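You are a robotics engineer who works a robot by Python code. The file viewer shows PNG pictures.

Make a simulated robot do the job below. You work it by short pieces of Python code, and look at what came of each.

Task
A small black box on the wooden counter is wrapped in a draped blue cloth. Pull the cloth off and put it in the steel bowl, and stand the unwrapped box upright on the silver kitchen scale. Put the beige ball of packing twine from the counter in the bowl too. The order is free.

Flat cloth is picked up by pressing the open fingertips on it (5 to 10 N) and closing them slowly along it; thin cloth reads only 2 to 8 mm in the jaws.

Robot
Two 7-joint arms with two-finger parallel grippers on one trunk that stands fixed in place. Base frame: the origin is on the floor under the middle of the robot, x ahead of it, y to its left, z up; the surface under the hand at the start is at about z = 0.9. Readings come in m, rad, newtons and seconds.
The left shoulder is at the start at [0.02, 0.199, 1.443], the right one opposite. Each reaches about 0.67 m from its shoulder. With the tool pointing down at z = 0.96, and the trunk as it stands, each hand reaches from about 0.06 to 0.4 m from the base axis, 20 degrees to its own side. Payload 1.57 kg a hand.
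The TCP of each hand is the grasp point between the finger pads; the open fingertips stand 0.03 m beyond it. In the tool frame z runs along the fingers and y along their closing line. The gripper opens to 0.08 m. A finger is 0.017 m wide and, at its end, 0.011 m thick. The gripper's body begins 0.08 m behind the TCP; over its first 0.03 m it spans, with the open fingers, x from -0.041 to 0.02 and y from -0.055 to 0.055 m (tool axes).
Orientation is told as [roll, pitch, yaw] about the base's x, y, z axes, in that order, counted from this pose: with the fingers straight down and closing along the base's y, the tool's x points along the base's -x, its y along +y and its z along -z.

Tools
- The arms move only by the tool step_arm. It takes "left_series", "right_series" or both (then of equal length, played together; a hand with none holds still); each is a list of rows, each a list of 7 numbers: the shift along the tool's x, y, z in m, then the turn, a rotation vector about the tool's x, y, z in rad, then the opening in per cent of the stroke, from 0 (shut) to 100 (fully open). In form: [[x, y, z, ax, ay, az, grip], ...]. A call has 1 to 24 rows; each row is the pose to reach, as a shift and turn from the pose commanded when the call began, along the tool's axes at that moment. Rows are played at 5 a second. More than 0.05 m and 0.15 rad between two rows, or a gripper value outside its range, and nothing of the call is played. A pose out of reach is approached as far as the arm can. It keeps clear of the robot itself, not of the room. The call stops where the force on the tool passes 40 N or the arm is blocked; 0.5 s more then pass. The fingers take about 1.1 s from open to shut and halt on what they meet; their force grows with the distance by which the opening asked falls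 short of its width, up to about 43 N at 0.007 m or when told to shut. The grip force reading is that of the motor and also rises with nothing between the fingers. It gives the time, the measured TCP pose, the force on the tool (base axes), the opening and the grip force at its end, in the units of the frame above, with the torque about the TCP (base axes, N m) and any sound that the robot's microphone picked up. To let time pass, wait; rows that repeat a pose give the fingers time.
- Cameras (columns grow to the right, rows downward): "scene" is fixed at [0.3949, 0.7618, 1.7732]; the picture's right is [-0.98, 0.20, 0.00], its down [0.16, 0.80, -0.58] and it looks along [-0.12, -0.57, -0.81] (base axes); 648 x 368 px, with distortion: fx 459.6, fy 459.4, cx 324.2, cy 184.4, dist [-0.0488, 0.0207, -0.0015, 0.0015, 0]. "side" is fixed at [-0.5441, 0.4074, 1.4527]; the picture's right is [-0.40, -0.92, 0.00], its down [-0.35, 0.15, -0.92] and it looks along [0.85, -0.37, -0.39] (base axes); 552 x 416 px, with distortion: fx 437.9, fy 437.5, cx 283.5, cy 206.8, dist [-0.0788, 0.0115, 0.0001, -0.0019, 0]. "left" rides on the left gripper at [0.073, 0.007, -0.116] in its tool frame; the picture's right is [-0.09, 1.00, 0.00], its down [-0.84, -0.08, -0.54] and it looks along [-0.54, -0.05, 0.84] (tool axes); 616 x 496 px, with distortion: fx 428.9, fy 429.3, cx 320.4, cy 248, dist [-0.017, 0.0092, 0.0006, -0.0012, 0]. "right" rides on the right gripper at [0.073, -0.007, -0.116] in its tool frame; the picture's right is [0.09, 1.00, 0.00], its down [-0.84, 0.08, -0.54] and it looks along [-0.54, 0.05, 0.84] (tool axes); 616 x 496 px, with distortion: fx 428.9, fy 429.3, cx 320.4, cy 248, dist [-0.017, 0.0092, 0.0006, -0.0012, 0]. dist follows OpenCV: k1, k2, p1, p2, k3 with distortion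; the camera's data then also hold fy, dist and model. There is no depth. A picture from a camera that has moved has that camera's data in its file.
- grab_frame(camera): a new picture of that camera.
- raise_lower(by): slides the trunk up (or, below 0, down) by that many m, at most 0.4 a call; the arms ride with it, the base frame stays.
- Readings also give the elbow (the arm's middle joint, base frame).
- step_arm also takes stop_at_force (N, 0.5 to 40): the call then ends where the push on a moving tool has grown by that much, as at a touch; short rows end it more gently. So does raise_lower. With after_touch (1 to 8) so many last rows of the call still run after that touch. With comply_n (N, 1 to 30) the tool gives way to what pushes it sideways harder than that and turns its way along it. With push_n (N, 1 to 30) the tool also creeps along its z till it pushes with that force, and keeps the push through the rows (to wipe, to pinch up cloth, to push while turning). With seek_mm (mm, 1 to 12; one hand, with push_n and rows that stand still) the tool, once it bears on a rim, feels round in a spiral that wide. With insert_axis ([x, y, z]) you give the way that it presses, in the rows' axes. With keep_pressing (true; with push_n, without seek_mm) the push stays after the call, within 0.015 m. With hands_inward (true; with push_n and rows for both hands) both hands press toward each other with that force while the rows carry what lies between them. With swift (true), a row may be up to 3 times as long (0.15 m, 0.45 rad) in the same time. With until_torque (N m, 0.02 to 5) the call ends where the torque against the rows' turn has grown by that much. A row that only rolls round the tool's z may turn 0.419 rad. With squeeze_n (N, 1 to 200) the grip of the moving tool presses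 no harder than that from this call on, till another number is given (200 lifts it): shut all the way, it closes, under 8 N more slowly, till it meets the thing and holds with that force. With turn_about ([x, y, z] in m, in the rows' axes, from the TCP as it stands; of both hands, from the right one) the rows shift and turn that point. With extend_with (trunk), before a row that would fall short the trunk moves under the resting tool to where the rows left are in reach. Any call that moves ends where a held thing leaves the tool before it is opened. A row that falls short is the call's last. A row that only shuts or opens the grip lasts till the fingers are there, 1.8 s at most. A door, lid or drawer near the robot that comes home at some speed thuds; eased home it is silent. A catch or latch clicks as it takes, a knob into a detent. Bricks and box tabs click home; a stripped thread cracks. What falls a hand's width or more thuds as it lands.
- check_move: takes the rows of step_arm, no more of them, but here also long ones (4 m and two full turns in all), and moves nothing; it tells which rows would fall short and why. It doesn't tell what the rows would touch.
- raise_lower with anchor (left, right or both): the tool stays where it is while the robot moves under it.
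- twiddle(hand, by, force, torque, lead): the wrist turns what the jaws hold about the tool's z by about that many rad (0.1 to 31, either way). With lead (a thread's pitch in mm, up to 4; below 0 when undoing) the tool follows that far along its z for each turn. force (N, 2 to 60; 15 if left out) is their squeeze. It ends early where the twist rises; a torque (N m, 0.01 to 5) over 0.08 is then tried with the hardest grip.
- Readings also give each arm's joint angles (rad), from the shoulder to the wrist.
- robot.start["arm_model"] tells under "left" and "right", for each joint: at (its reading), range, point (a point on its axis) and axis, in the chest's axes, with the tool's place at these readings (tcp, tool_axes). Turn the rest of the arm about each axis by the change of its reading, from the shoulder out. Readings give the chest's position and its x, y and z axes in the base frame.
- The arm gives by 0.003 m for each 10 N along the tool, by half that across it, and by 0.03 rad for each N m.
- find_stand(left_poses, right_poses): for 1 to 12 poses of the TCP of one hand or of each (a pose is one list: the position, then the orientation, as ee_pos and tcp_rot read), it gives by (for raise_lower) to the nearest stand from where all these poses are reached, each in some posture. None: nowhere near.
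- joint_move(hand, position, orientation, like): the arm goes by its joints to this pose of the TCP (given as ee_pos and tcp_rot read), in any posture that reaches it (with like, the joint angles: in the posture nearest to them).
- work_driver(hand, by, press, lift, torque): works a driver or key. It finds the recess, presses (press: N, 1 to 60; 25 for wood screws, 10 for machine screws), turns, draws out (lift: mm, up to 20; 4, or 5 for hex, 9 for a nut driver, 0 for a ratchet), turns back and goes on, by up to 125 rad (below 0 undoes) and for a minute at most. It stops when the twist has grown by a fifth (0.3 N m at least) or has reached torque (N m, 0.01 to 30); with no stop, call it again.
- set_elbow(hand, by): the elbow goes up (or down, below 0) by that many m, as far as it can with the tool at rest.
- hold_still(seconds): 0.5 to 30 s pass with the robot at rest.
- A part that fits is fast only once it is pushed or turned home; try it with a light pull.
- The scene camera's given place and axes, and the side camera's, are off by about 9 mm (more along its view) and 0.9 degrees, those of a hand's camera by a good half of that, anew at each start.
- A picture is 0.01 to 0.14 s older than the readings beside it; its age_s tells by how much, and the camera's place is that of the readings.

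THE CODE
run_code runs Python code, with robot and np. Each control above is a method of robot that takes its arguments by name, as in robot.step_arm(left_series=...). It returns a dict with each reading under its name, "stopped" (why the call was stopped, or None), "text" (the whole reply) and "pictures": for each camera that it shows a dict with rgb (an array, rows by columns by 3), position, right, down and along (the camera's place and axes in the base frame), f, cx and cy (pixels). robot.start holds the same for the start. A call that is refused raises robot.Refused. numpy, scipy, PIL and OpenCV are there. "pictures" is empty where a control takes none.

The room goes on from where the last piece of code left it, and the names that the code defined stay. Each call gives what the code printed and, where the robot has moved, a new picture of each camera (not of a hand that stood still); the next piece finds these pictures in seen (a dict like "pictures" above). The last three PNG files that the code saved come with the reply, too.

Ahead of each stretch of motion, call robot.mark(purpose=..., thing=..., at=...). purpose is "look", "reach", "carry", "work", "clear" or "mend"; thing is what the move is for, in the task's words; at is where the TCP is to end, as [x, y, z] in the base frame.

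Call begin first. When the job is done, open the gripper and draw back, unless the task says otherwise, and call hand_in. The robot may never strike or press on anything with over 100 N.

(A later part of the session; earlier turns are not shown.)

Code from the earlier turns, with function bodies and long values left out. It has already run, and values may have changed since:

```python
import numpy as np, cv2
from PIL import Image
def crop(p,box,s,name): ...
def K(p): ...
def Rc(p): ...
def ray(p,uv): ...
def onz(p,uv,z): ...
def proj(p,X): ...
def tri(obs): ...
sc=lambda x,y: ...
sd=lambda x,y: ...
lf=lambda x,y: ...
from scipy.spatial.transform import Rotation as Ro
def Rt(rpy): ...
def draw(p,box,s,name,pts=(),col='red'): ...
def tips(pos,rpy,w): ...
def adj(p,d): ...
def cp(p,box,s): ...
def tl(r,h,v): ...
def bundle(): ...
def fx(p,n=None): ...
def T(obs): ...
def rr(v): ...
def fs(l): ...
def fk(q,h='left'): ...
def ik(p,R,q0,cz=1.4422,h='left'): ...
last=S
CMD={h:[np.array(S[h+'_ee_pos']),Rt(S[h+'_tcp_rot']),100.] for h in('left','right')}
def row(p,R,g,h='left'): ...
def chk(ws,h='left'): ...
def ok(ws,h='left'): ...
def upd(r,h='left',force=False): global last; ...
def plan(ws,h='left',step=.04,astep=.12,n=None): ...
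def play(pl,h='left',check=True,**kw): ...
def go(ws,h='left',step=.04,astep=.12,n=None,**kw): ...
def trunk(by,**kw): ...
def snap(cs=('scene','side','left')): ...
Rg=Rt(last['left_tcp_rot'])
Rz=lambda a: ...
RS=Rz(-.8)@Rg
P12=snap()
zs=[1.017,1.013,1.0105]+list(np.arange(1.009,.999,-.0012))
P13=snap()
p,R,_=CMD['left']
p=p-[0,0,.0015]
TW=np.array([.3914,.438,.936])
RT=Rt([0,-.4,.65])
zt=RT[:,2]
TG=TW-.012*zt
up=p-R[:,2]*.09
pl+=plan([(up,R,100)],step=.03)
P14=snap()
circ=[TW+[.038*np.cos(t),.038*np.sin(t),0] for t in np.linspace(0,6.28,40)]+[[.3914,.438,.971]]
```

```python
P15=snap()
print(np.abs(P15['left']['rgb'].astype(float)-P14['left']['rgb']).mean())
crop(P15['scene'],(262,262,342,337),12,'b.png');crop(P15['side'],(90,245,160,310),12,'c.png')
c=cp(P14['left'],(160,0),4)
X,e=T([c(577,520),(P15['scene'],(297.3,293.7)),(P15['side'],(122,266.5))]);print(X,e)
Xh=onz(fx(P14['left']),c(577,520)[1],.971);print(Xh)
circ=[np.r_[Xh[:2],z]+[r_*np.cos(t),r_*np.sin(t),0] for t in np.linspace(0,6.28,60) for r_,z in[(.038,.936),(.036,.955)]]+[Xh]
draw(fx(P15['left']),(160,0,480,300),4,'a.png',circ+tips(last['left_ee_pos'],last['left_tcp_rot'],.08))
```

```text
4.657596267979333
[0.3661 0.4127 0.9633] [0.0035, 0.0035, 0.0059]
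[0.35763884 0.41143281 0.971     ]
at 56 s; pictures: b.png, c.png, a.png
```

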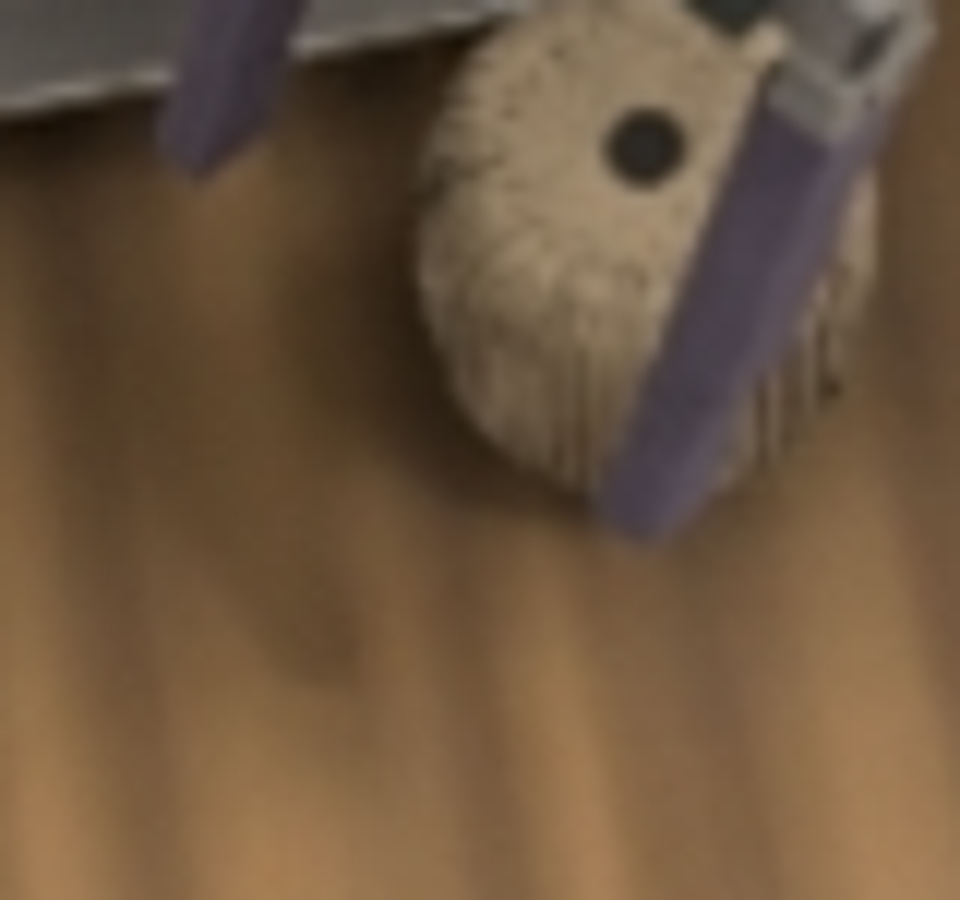

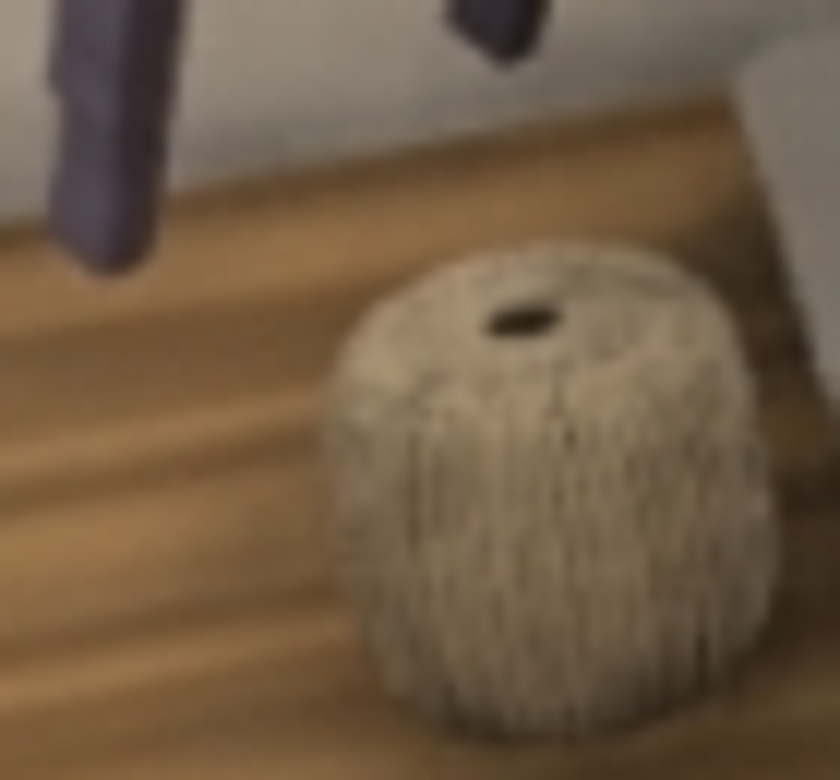

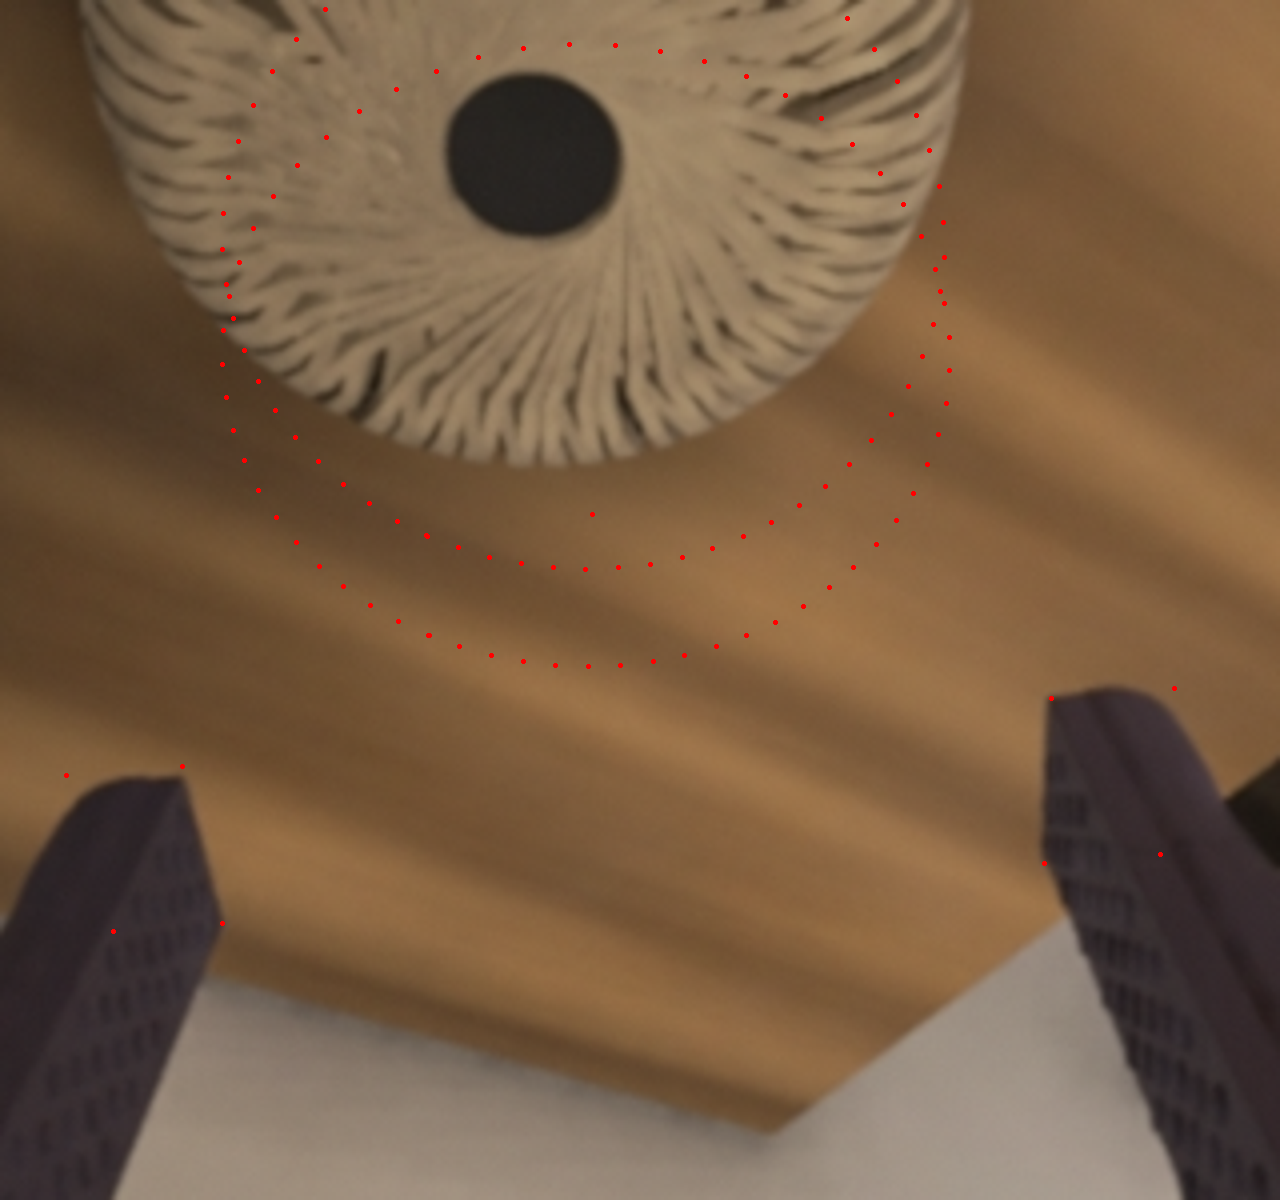

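```python
import time
def hole(p,seed):
    g=cv2.cvtColor(p['rgb'],cv2.COLOR_RGB2GRAY);m=(cv2.GaussianBlur(g,(0,0),1)<75).astype(np.uint8)
    n,lab,st,ce=cv2.connectedComponentsWithStats(m);i=lab[seed[1],seed[0]];return ce[i],st[i]
print(hole(P15['left'],(293,38)))
time.sleep(1);P16=snap();h,st=hole(P16['left'],(293,38));print(h,st)
b=cp(P16['scene'],(262,262),12);c=cp(P16['side'],(90,245),12)
X,e=T([(P16['left'],tuple(h)),b(645,148),c(523,320)]);print(X,e)
Xh=onz(fx(P16['left']),tuple(h),.971);print(Xh)
circ=[np.r_[Xh[:2],z]+[r_*np.cos(t),r_*np.sin(t),0] for t in np.linspace(0,6.28,60) for r_,z in[(.038,.936),(.036,.955)]]+[Xh]
draw(fx(P16['left']),(160,0,480,300),3,'a.png',circ)
draw(fx(P16['side']),(100,200,250,320),7,'b.png',circ[::2])
Image.fromarray(P16['scene']['rgb']).save('c.png')
```

```text
(array([292.76429076,  38.49894143]), array([ 271,   18,   44,   41, 1417], dtype=int32))
[292.79219858  38.52907801] [ 272   18   43   41 1410]
[0.3274 0.3875 0.9721] [0.002, 0.0007, 0.0017]
[0.32964827 0.38935626 0.971     ]
at 56 s; pictures: a.png, b.png, c.png
```

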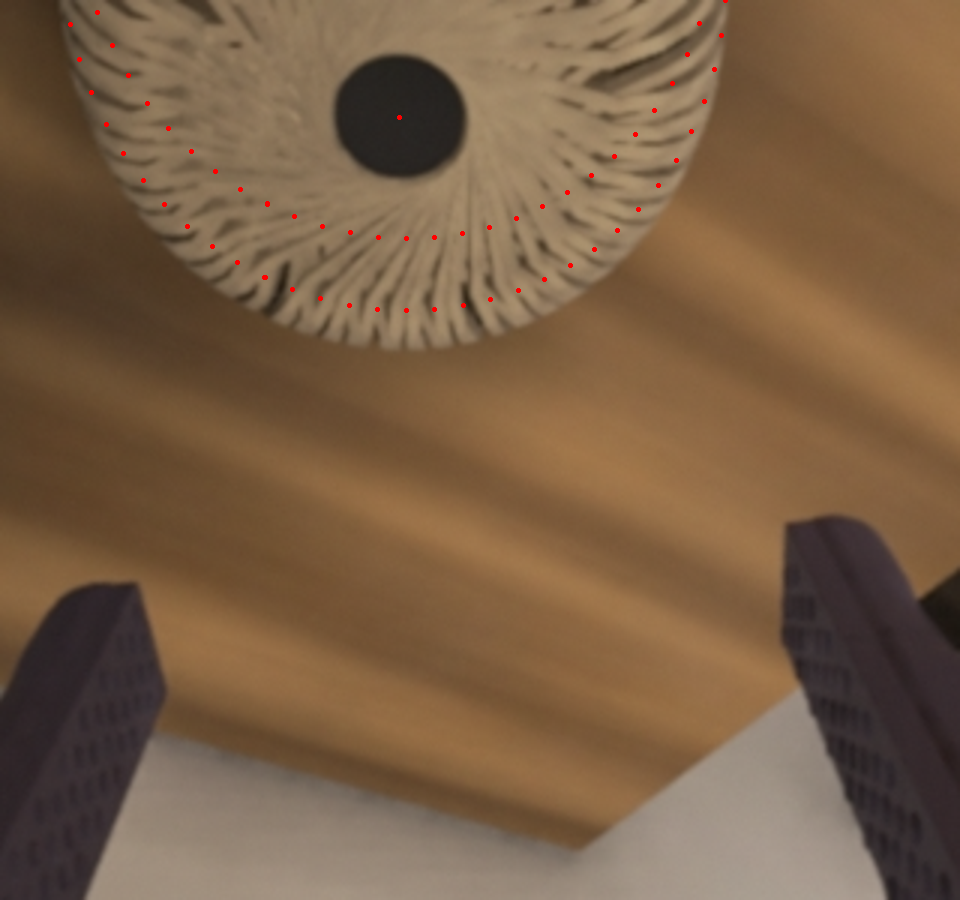

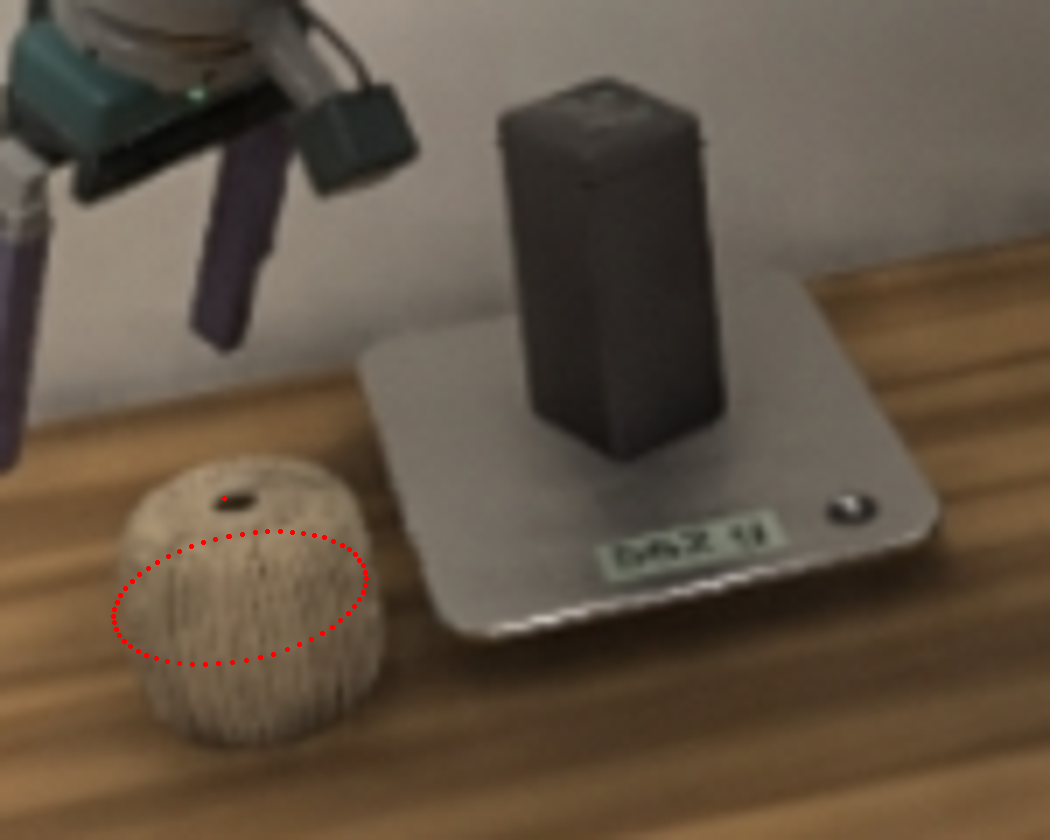

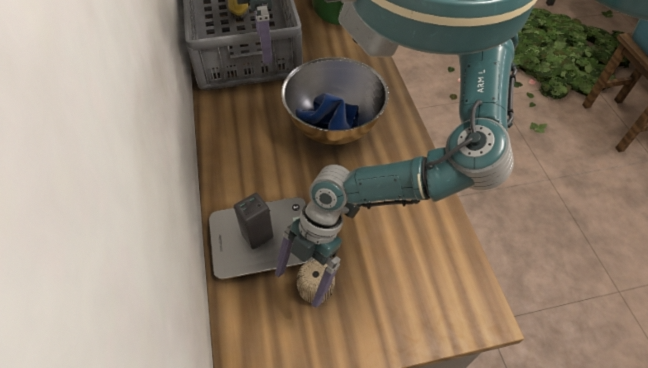

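```python
TW=np.array([.3293,.389,.936]);RT=Rt([0,-.25,.65]);zt=RT[:,2];TG=TW-.012*zt
robot.mark(purpose='reach',thing='ball of packing twine',at=list(TG))
r=go([(TG-.068*zt,RT,100)],step=.02,astep=.06)
P17=snap()
u=proj(fx(P17['left']),[[*TW[:2],.971]])[0];h,st=hole(P17['left'],tuple(u.astype(int)));print(u,h,st)
Xh=onz(fx(P17['left']),tuple(h),.971);print(Xh)
Rm=Rt(last['left_tcp_rot']);print('in tool',Rm.T@(np.r_[Xh[:2],.936]-last['left_ee_pos']))
circ=[np.r_[Xh[:2],z]+[r_*np.cos(t),r_*np.sin(t),0] for t in np.linspace(0,6.28,60) for r_,z in[(.038,.936),(.036,.955)]]+[Xh]
draw(fx(P17['left']),(160,0,480,300),4,'a.png',circ+tips(last['left_ee_pos'],last['left_tcp_rot'],.08))
```

```text
t 57.5 stop None pos [0.3121, 0.3779, 1.0113] rot [0.004, -0.248, 0.646] F [0.1, -0.4, 0.2] w 0.0802 gf 0.0 q [0.862, 1.309, -1.375, 1.791, -2.135, 1.059, -1.841] chest [-0.0001, -0.001, 1.3685]
[315.87329895 207.93243498] [316.44444444 205.51330203] [301 194  33  24 639]
[0.32800112 0.38849026 0.971     ]
in tool [-5.24754915e-06 -1.42682627e-03  7.76727324e-02]
at 58 s; pictures: scene, left, side, a.png
```

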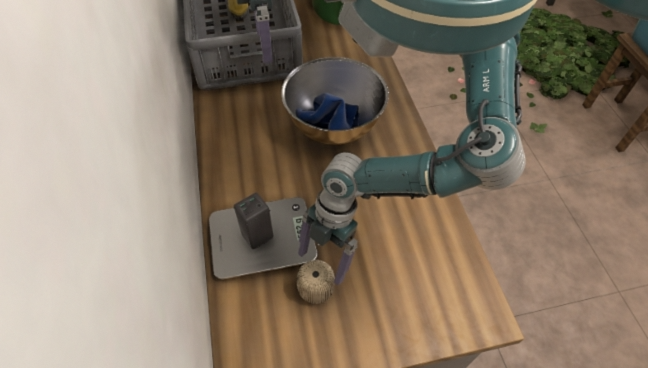

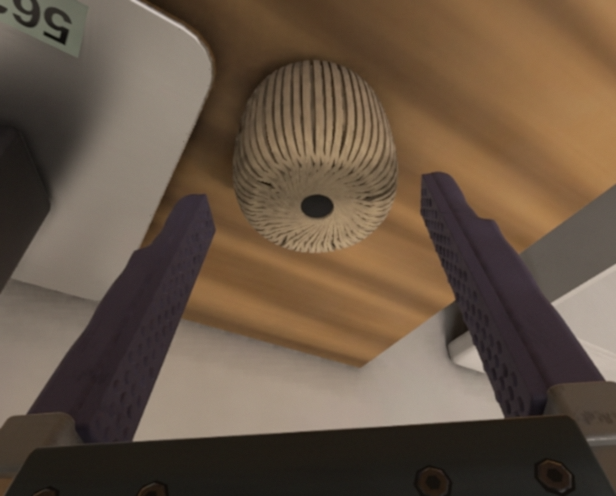

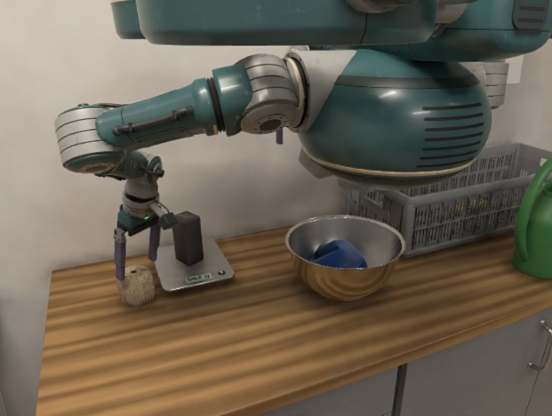

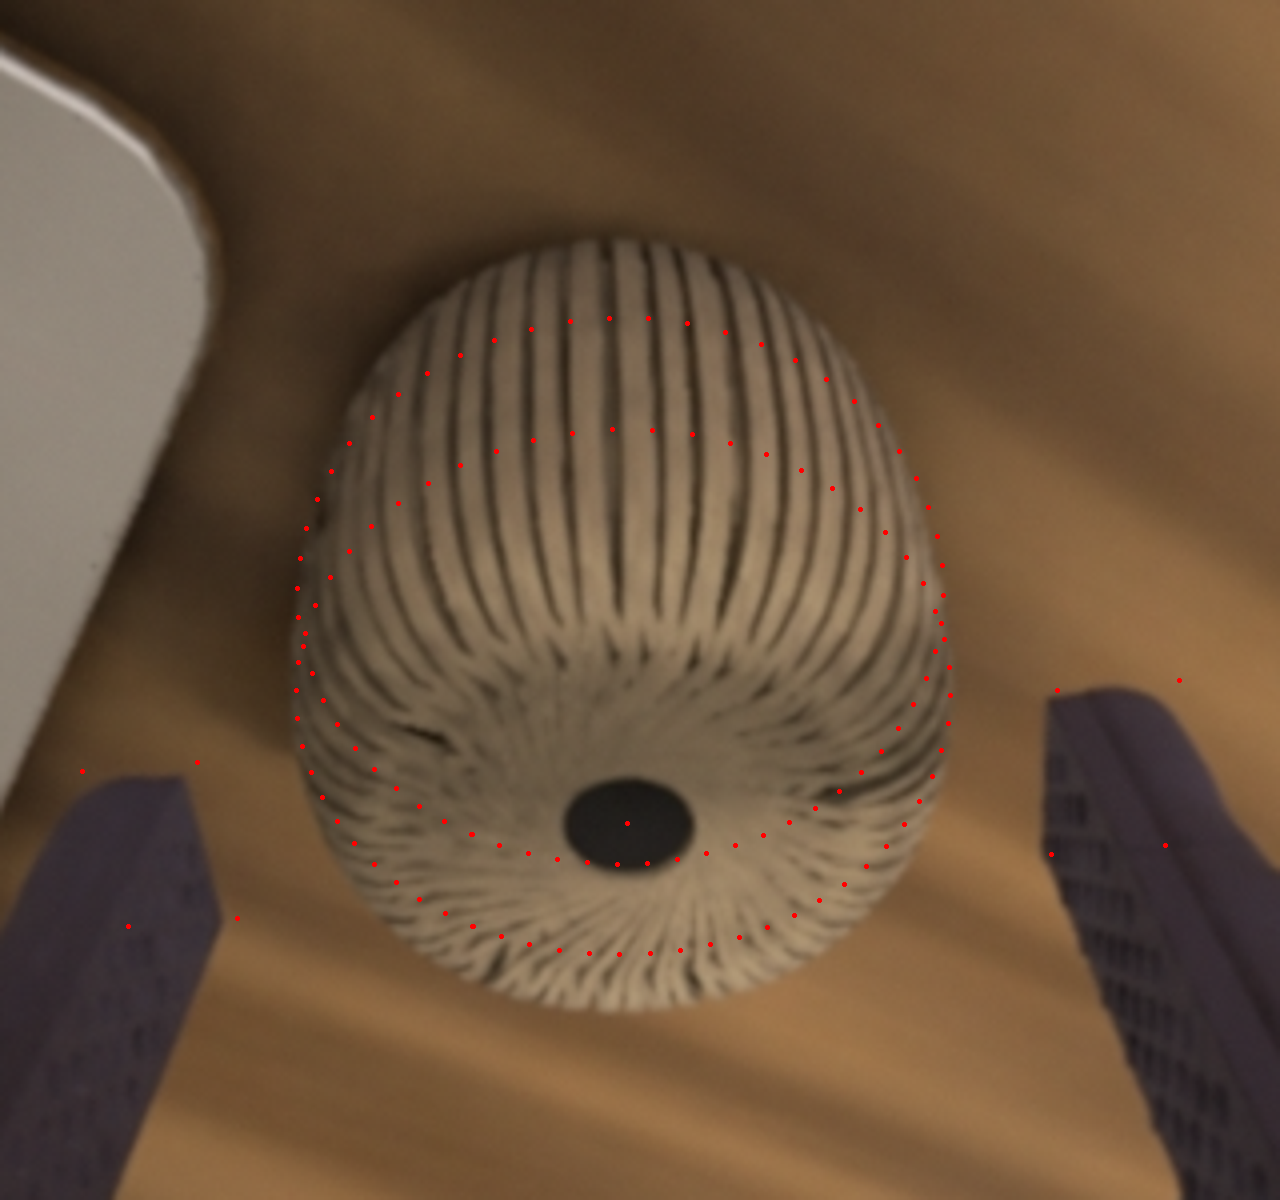

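```python
p,R,_=CMD['left'];tg=p+R@np.array([0,-.0004,.066])
r=go([(tg,R,100)],step=.008,stop_at_force=5)
P18=snap()
```

```text
t 60.8 stop None pos [0.3263, 0.3857, 0.9482] rot [0.008, -0.249, 0.648] F [0.2, -0.5, -0.5] w 0.0802 gf 0.1 q [0.777, 1.124, -1.412, 1.473, -2.166, 0.888, -1.909] chest [-0.0001, -0.001, 1.3685]
at 61 s; pictures: scene, left, side
```

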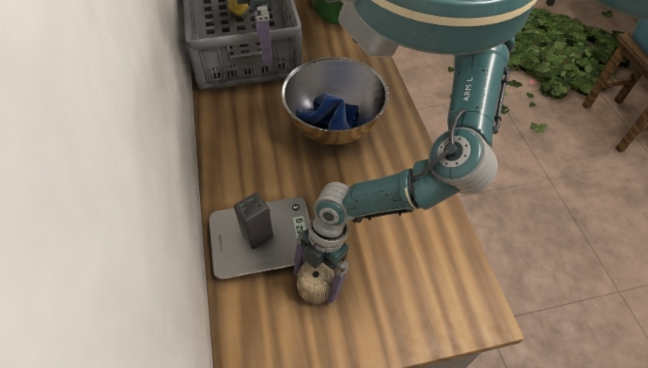

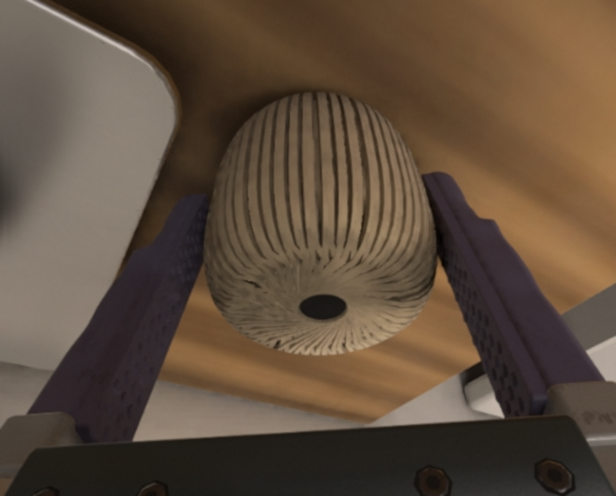

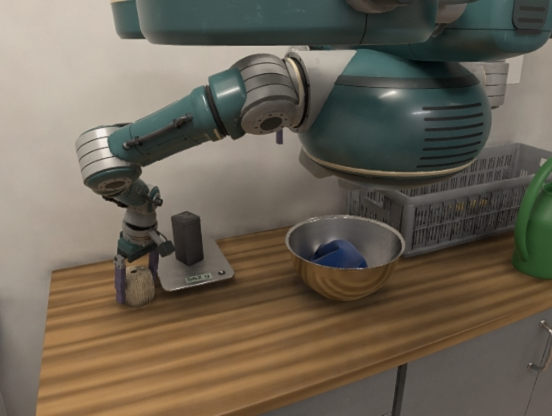

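```python
p,R,_=CMD['left']
r=play([(p,R,0)],squeeze_n=18)
assert .068<r['left_grip_width']<.079
robot.mark(purpose='carry',thing='ball of packing twine',at=[.2,-.045,.99])
r=trunk(.15)
P19=snap()
for e in ([0,-.25,-.9],[0,-.1,-.4],[-.12,0,.2],[-.15,-.05,.1]):
    print(e,ok([([.24,.2,1.11],Rt([0,-.12,.4])),([.2,-.045,1.095],Rt(e)),([.197,-.046,.97],Rt(e))]))
```

```text
t 62.1 stop None pos [0.3263, 0.3857, 0.9482] rot [0.008, -0.249, 0.648] F [0.3, -0.1, -0.5] w 0.0715 gf 16.7 q [0.777, 1.124, -1.412, 1.473, -2.166, 0.888, -1.909] chest [-0.0001, -0.001, 1.3685]
t 64.6 stop None pos [0.3266, 0.3862, 1.0992] rot [0.004, -0.248, 0.647] F [-0.4, 0.9, -0.7] w 0.0715 gf 17.0 q [0.791, 1.124, -1.435, 1.471, -2.162, 0.881, -1.904] chest [-0.0, 0.0008, 1.5186]
[0, -0.25, -0.9] ok
[0, -0.1, -0.4] ok
[-0.12, 0, 0.2] ok
[-0.15, -0.05, 0.1] ok
at 65 s; pictures: scene, right, left, side
```

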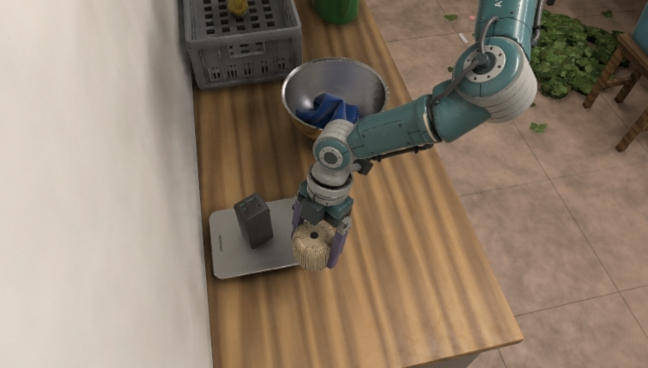

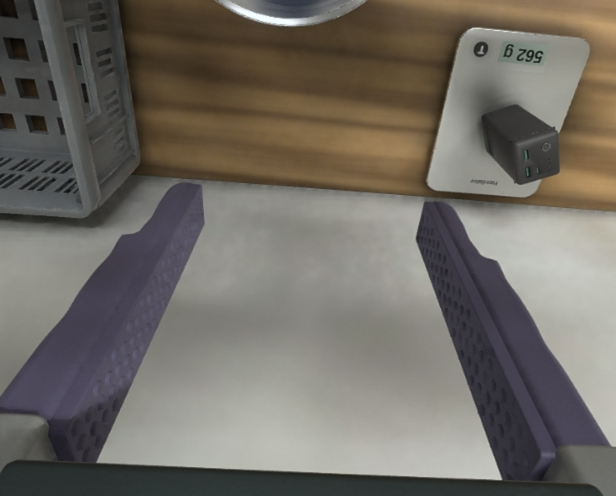

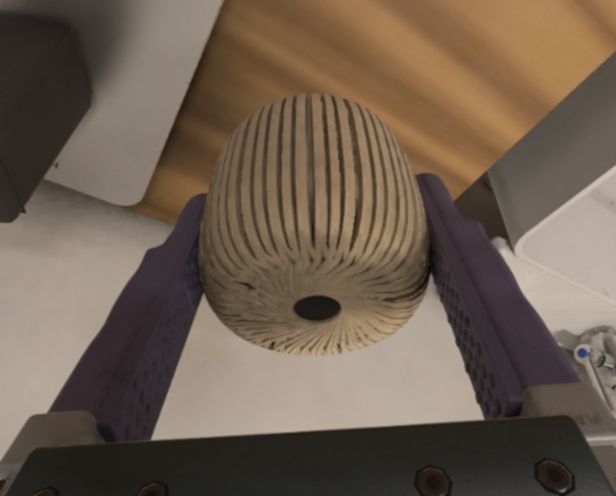

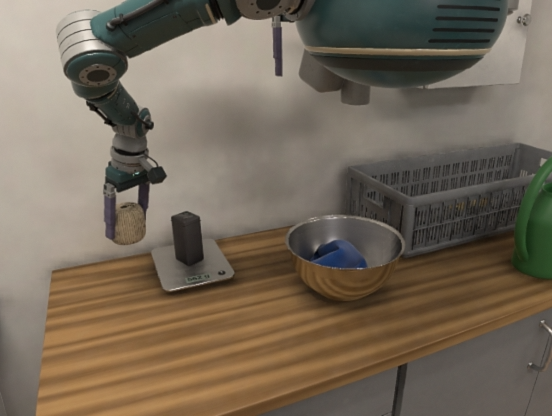

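```python
RW=Rt([-.03,-.17,-.5])
r=go([([.25,.19,1.112],Rt([0,-.2,.15]),0),([.203,-.025,1.098],RW,0),([.192,-.044,1.07],RW,0),([.19,-.045,1.03],RW,0)],step=.035)
r=go([([.19,-.045,.98],RW,0)],step=.006,stop_at_force=3)
P20=snap()
crop(P20['scene'],(250,0,430,170),5,'a.png')
```

```text
t 68.5 stop None pos [0.19, -0.0452, 1.0283] rot [-0.034, -0.174, -0.503] F [-0.7, -0.2, -0.5] w 0.0715 gf 16.2 q [0.644, 0.044, -1.808, 1.408, -2.648, 1.164, -1.955] chest [-0.0, 0.0008, 1.5187]
t 71.2 stop stopped in row 11 (left hand): the force on the tool changed by as much as was asked; the commanded pose now lies on the row's line, as far along as the tool got pos [0.1903, -0.0454, 0.9899] rot [-0.034, -0.171, -0.502] F [0.0, 0.0, 1.1] w 0.0715 gf 16.3 q [0.579, -0.033, -1.841, 1.143, -2.656, 0.991, -2.002] chest [-0.0, 0.0008, 1.5186]
t: 71.2
left_ee_pos: [0.1903, -0.0454, 0.9899]
left_tcp_rot: [-0.034, -0.171, -0.502]
left_contact_force: [0.0, 0.0, 1.1]
left_torque: [0.01, -0.02, 0.0]
left_grip_width: 0.0715
left_grasp_force: 16.3
left_joint angles: [0.579, -0.033, -1.841, 1.143, -2.656, 0.991, -2.002]
left_elbow: [0.1469, 0.1685, 1.3151]
right_ee_pos: [0.3477, -0.0086, 1.3864]
right_tcp_rot: [0.001, 0.0, 0.001]
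right_contact_force: [0.2, -0.2, 0.7]
right_torque: [-0.02, 0.01, 0.01]
right_grip_width: 0.0801
right_grasp_force: 0.0
right_joint angles: [1.553, 0.101, -1.204, 1.382, -1.66, 1.925, -1.88]
right_elbow: [0.2604, -0.1998, 1.5217]
left joints allow a turn about the tool's z of: [1.396, -5.236]
trunk travel left (down, up): [-0.893, 0.347]
chest position: [-0.0, 0.0008, 1.5186]
chest axes: [[1.0, 0.0, 0.0001], [0.0, 1.0, -0.0001], [-0.0001, 0.0001, 1.0]]
stopped in row 11 (left hand): the force on the tool changed by as much as was asked; the commanded pose now lies on the row's line, as far along as the tool got
at 71 s; pictures: scene, left, side, a.png
```

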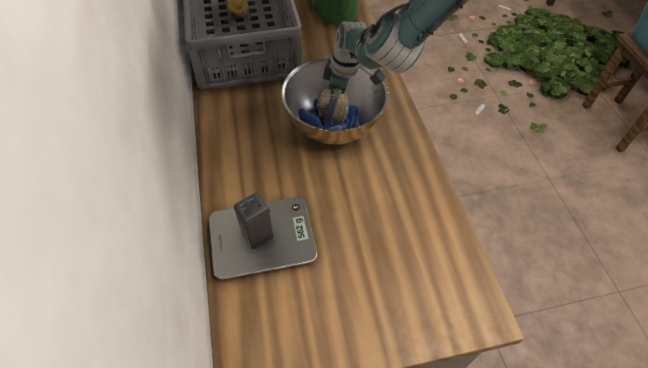

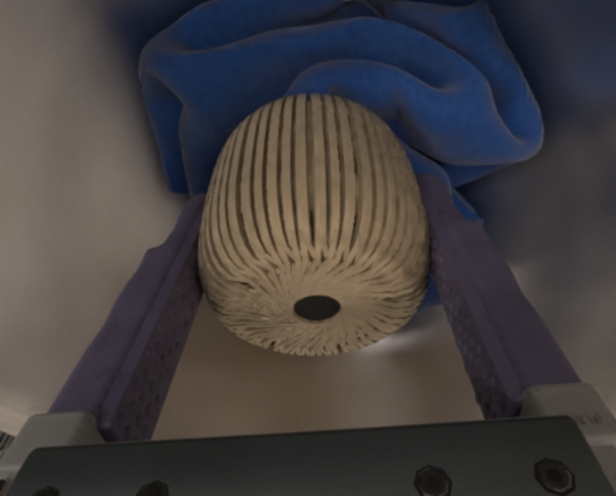

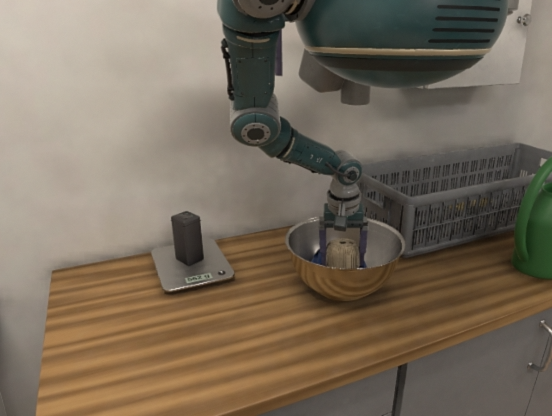

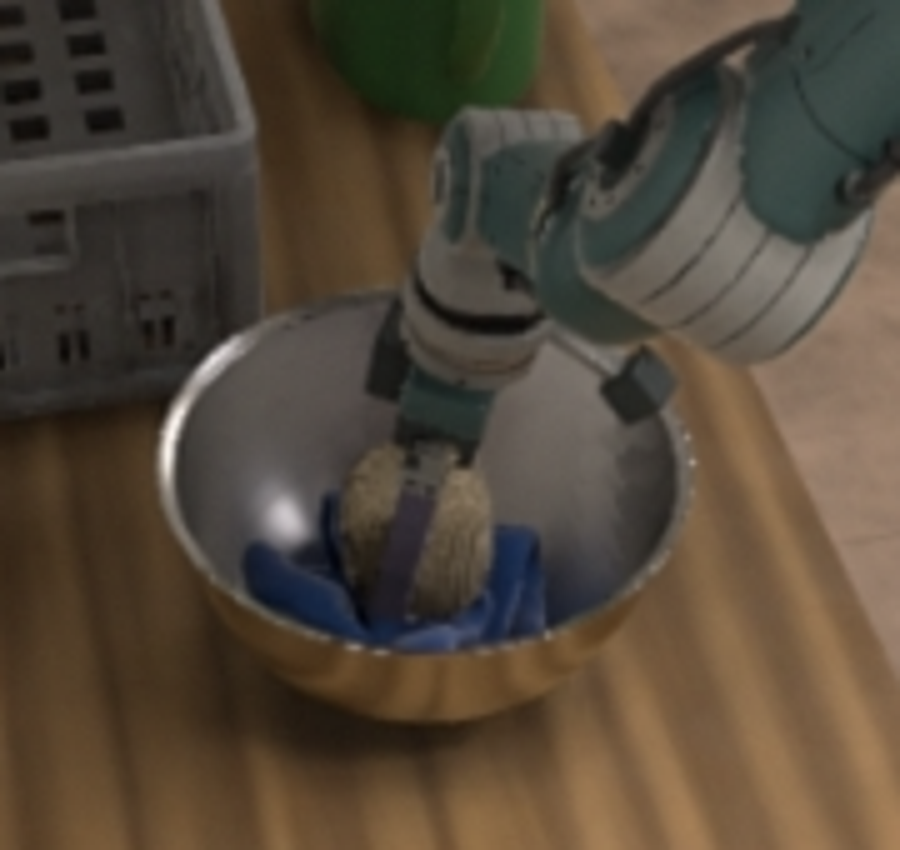

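```python
p,R,_=CMD['left'];p=p.copy()
up=p-R[:,2]*.06;up2=np.array([.195,-.02,1.1])
robot.mark(purpose='clear',thing='ball of packing twine',at=[.25,.17,1.2])
CMD['left'][2]=100
r=play([(p,R,100)]+plan([(up,R,100),(up2,R,100)],step=.018))
P21=snap()
crop(P21['scene'],(250,0,430,170),5,'a.png')
```

```text
t 73.9 stop None pos [0.1945, -0.0194, 1.0999] rot [-0.034, -0.171, -0.502] F [-1.2, -0.8, -0.5] w 0.0802 gf 0.0 q [0.798, 0.201, -1.768, 1.829, -2.552, 1.395, -1.876] chest [-0.0, 0.0008, 1.5187]
at 74 s; pictures: scene, left, side, a.png
```

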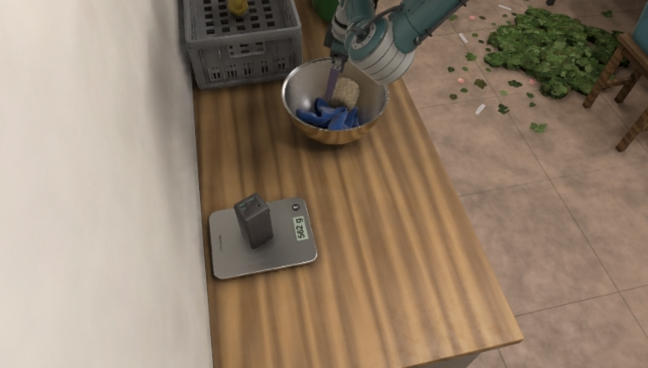

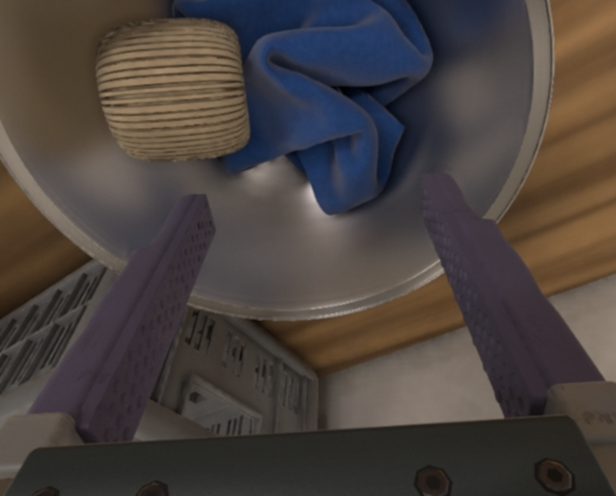

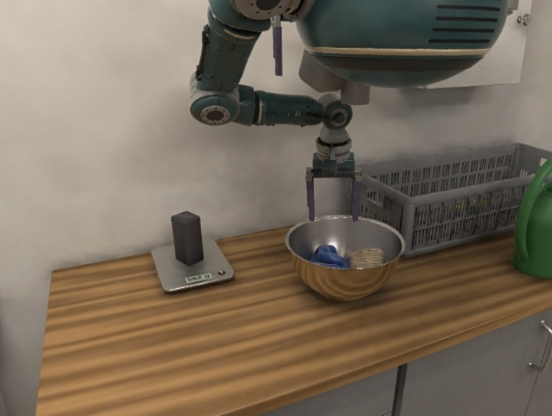

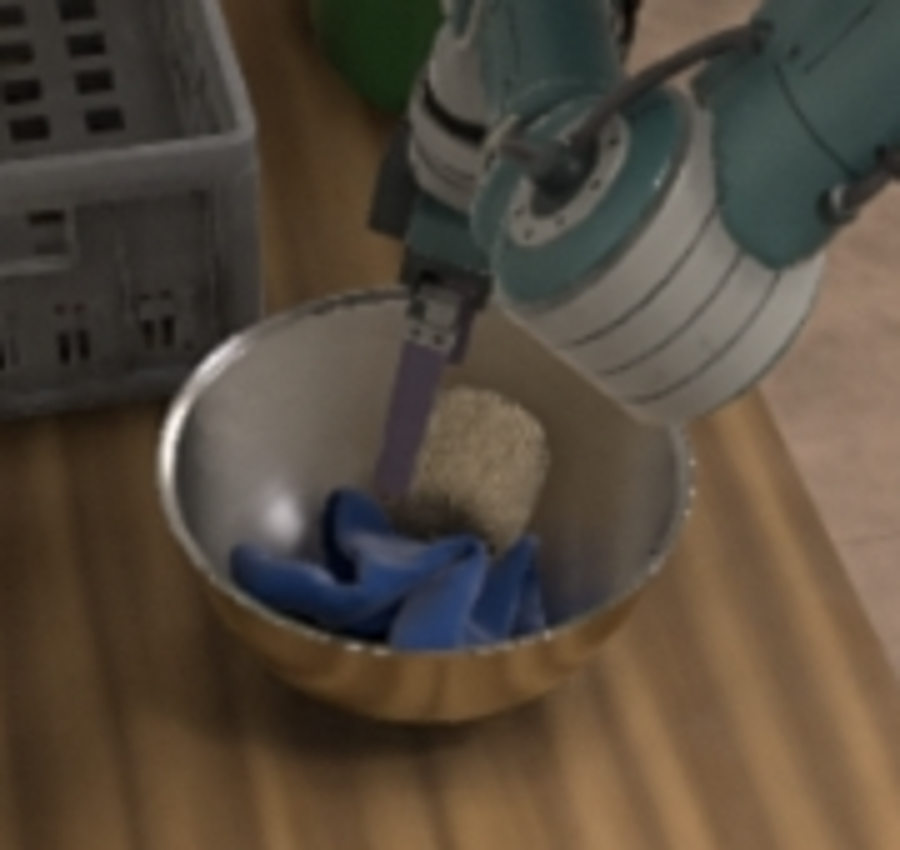

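```python
r=go([([.23,.1,1.125],Rt([0,-.12,-.3]),100),([.26,.2,1.21],Rt([0,-.05,-.1]),100)],step=.04)
time.sleep(1)
P22=snap()
crop(P22['scene'],(190,30,430,290),4,'a.png');crop(P22['side'],(140,190,420,315),4.5,'b.png')
```

```text
t 76.0 stop None pos [0.2562, 0.199, 1.2113] rot [0.004, -0.054, -0.101] F [-0.1, -0.4, 0.1] w 0.0802 gf 0.0 q [1.093, 1.061, -1.487, 2.258, -2.016, 1.442, -2.026] chest [0.0002, -0.0008, 1.5182]
at 76 s; pictures: scene, left, side, a.png, b.png
```

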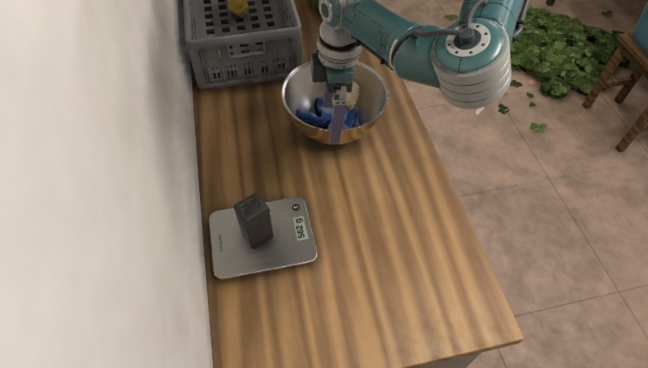

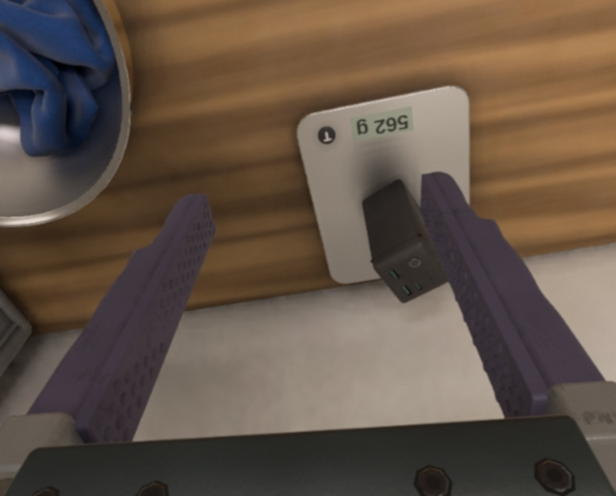

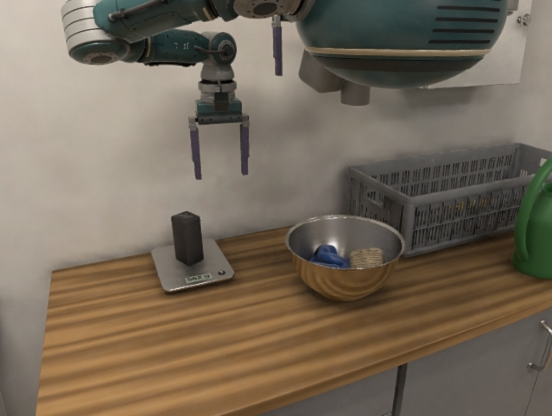

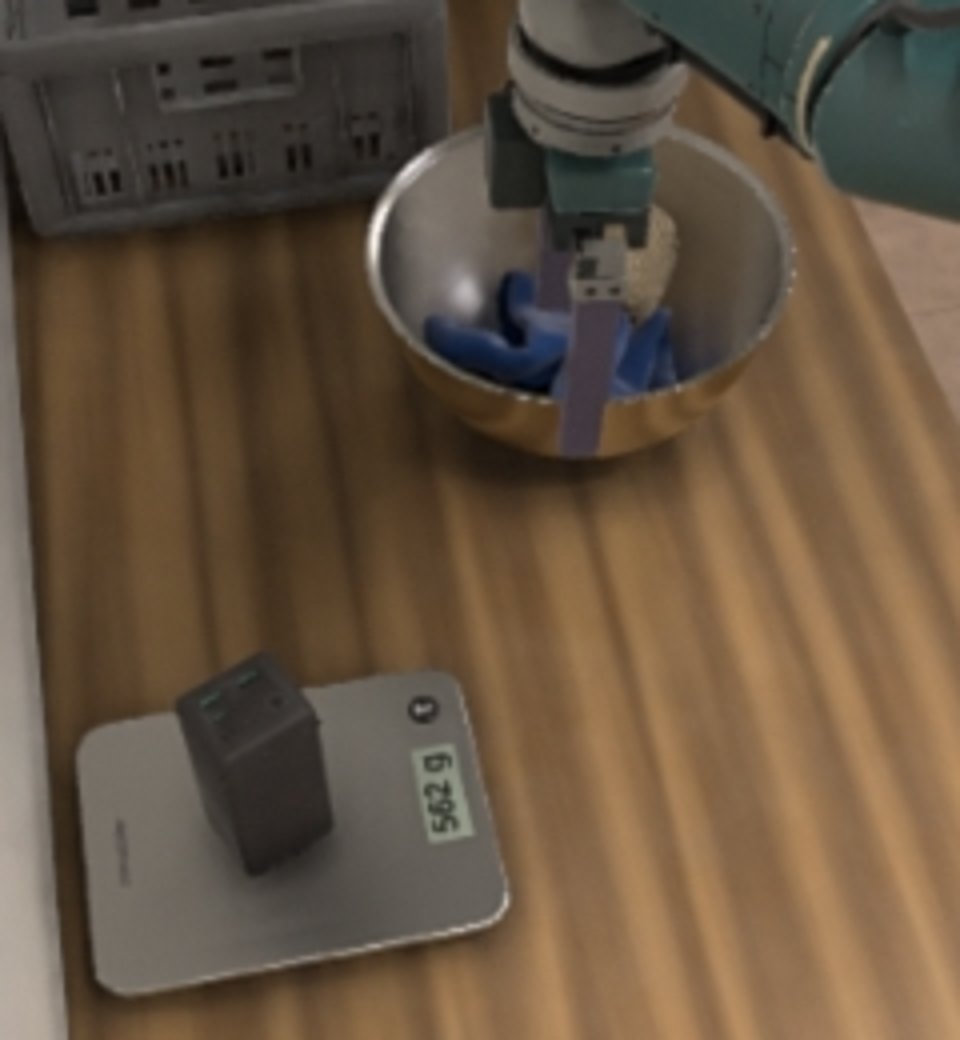

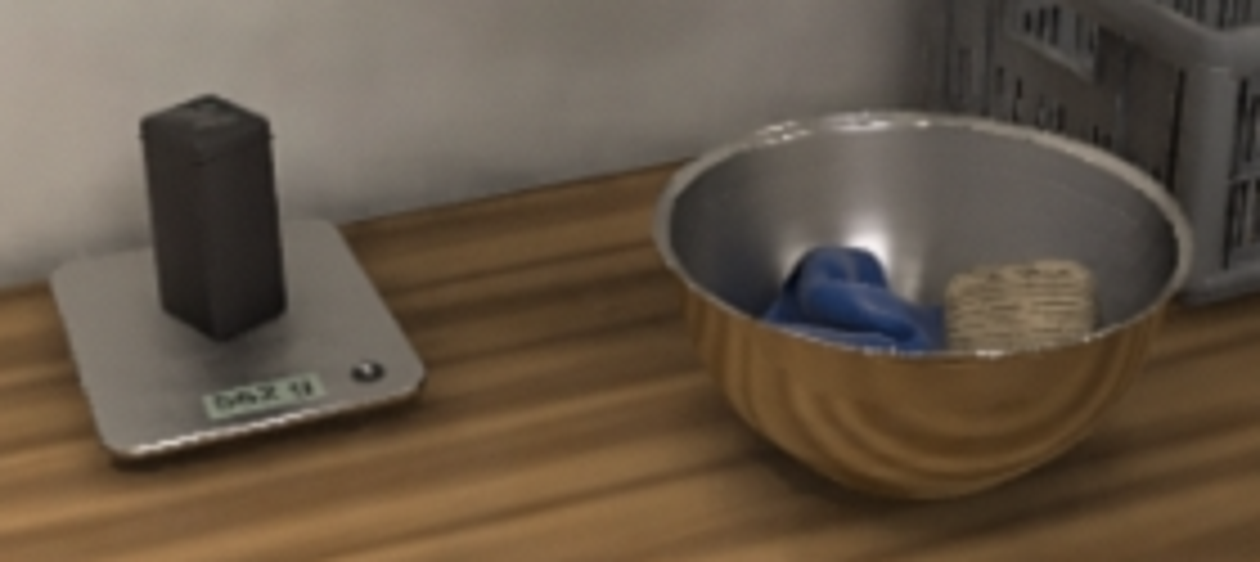

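Request:
hand_in()

```text
Handed in.
```

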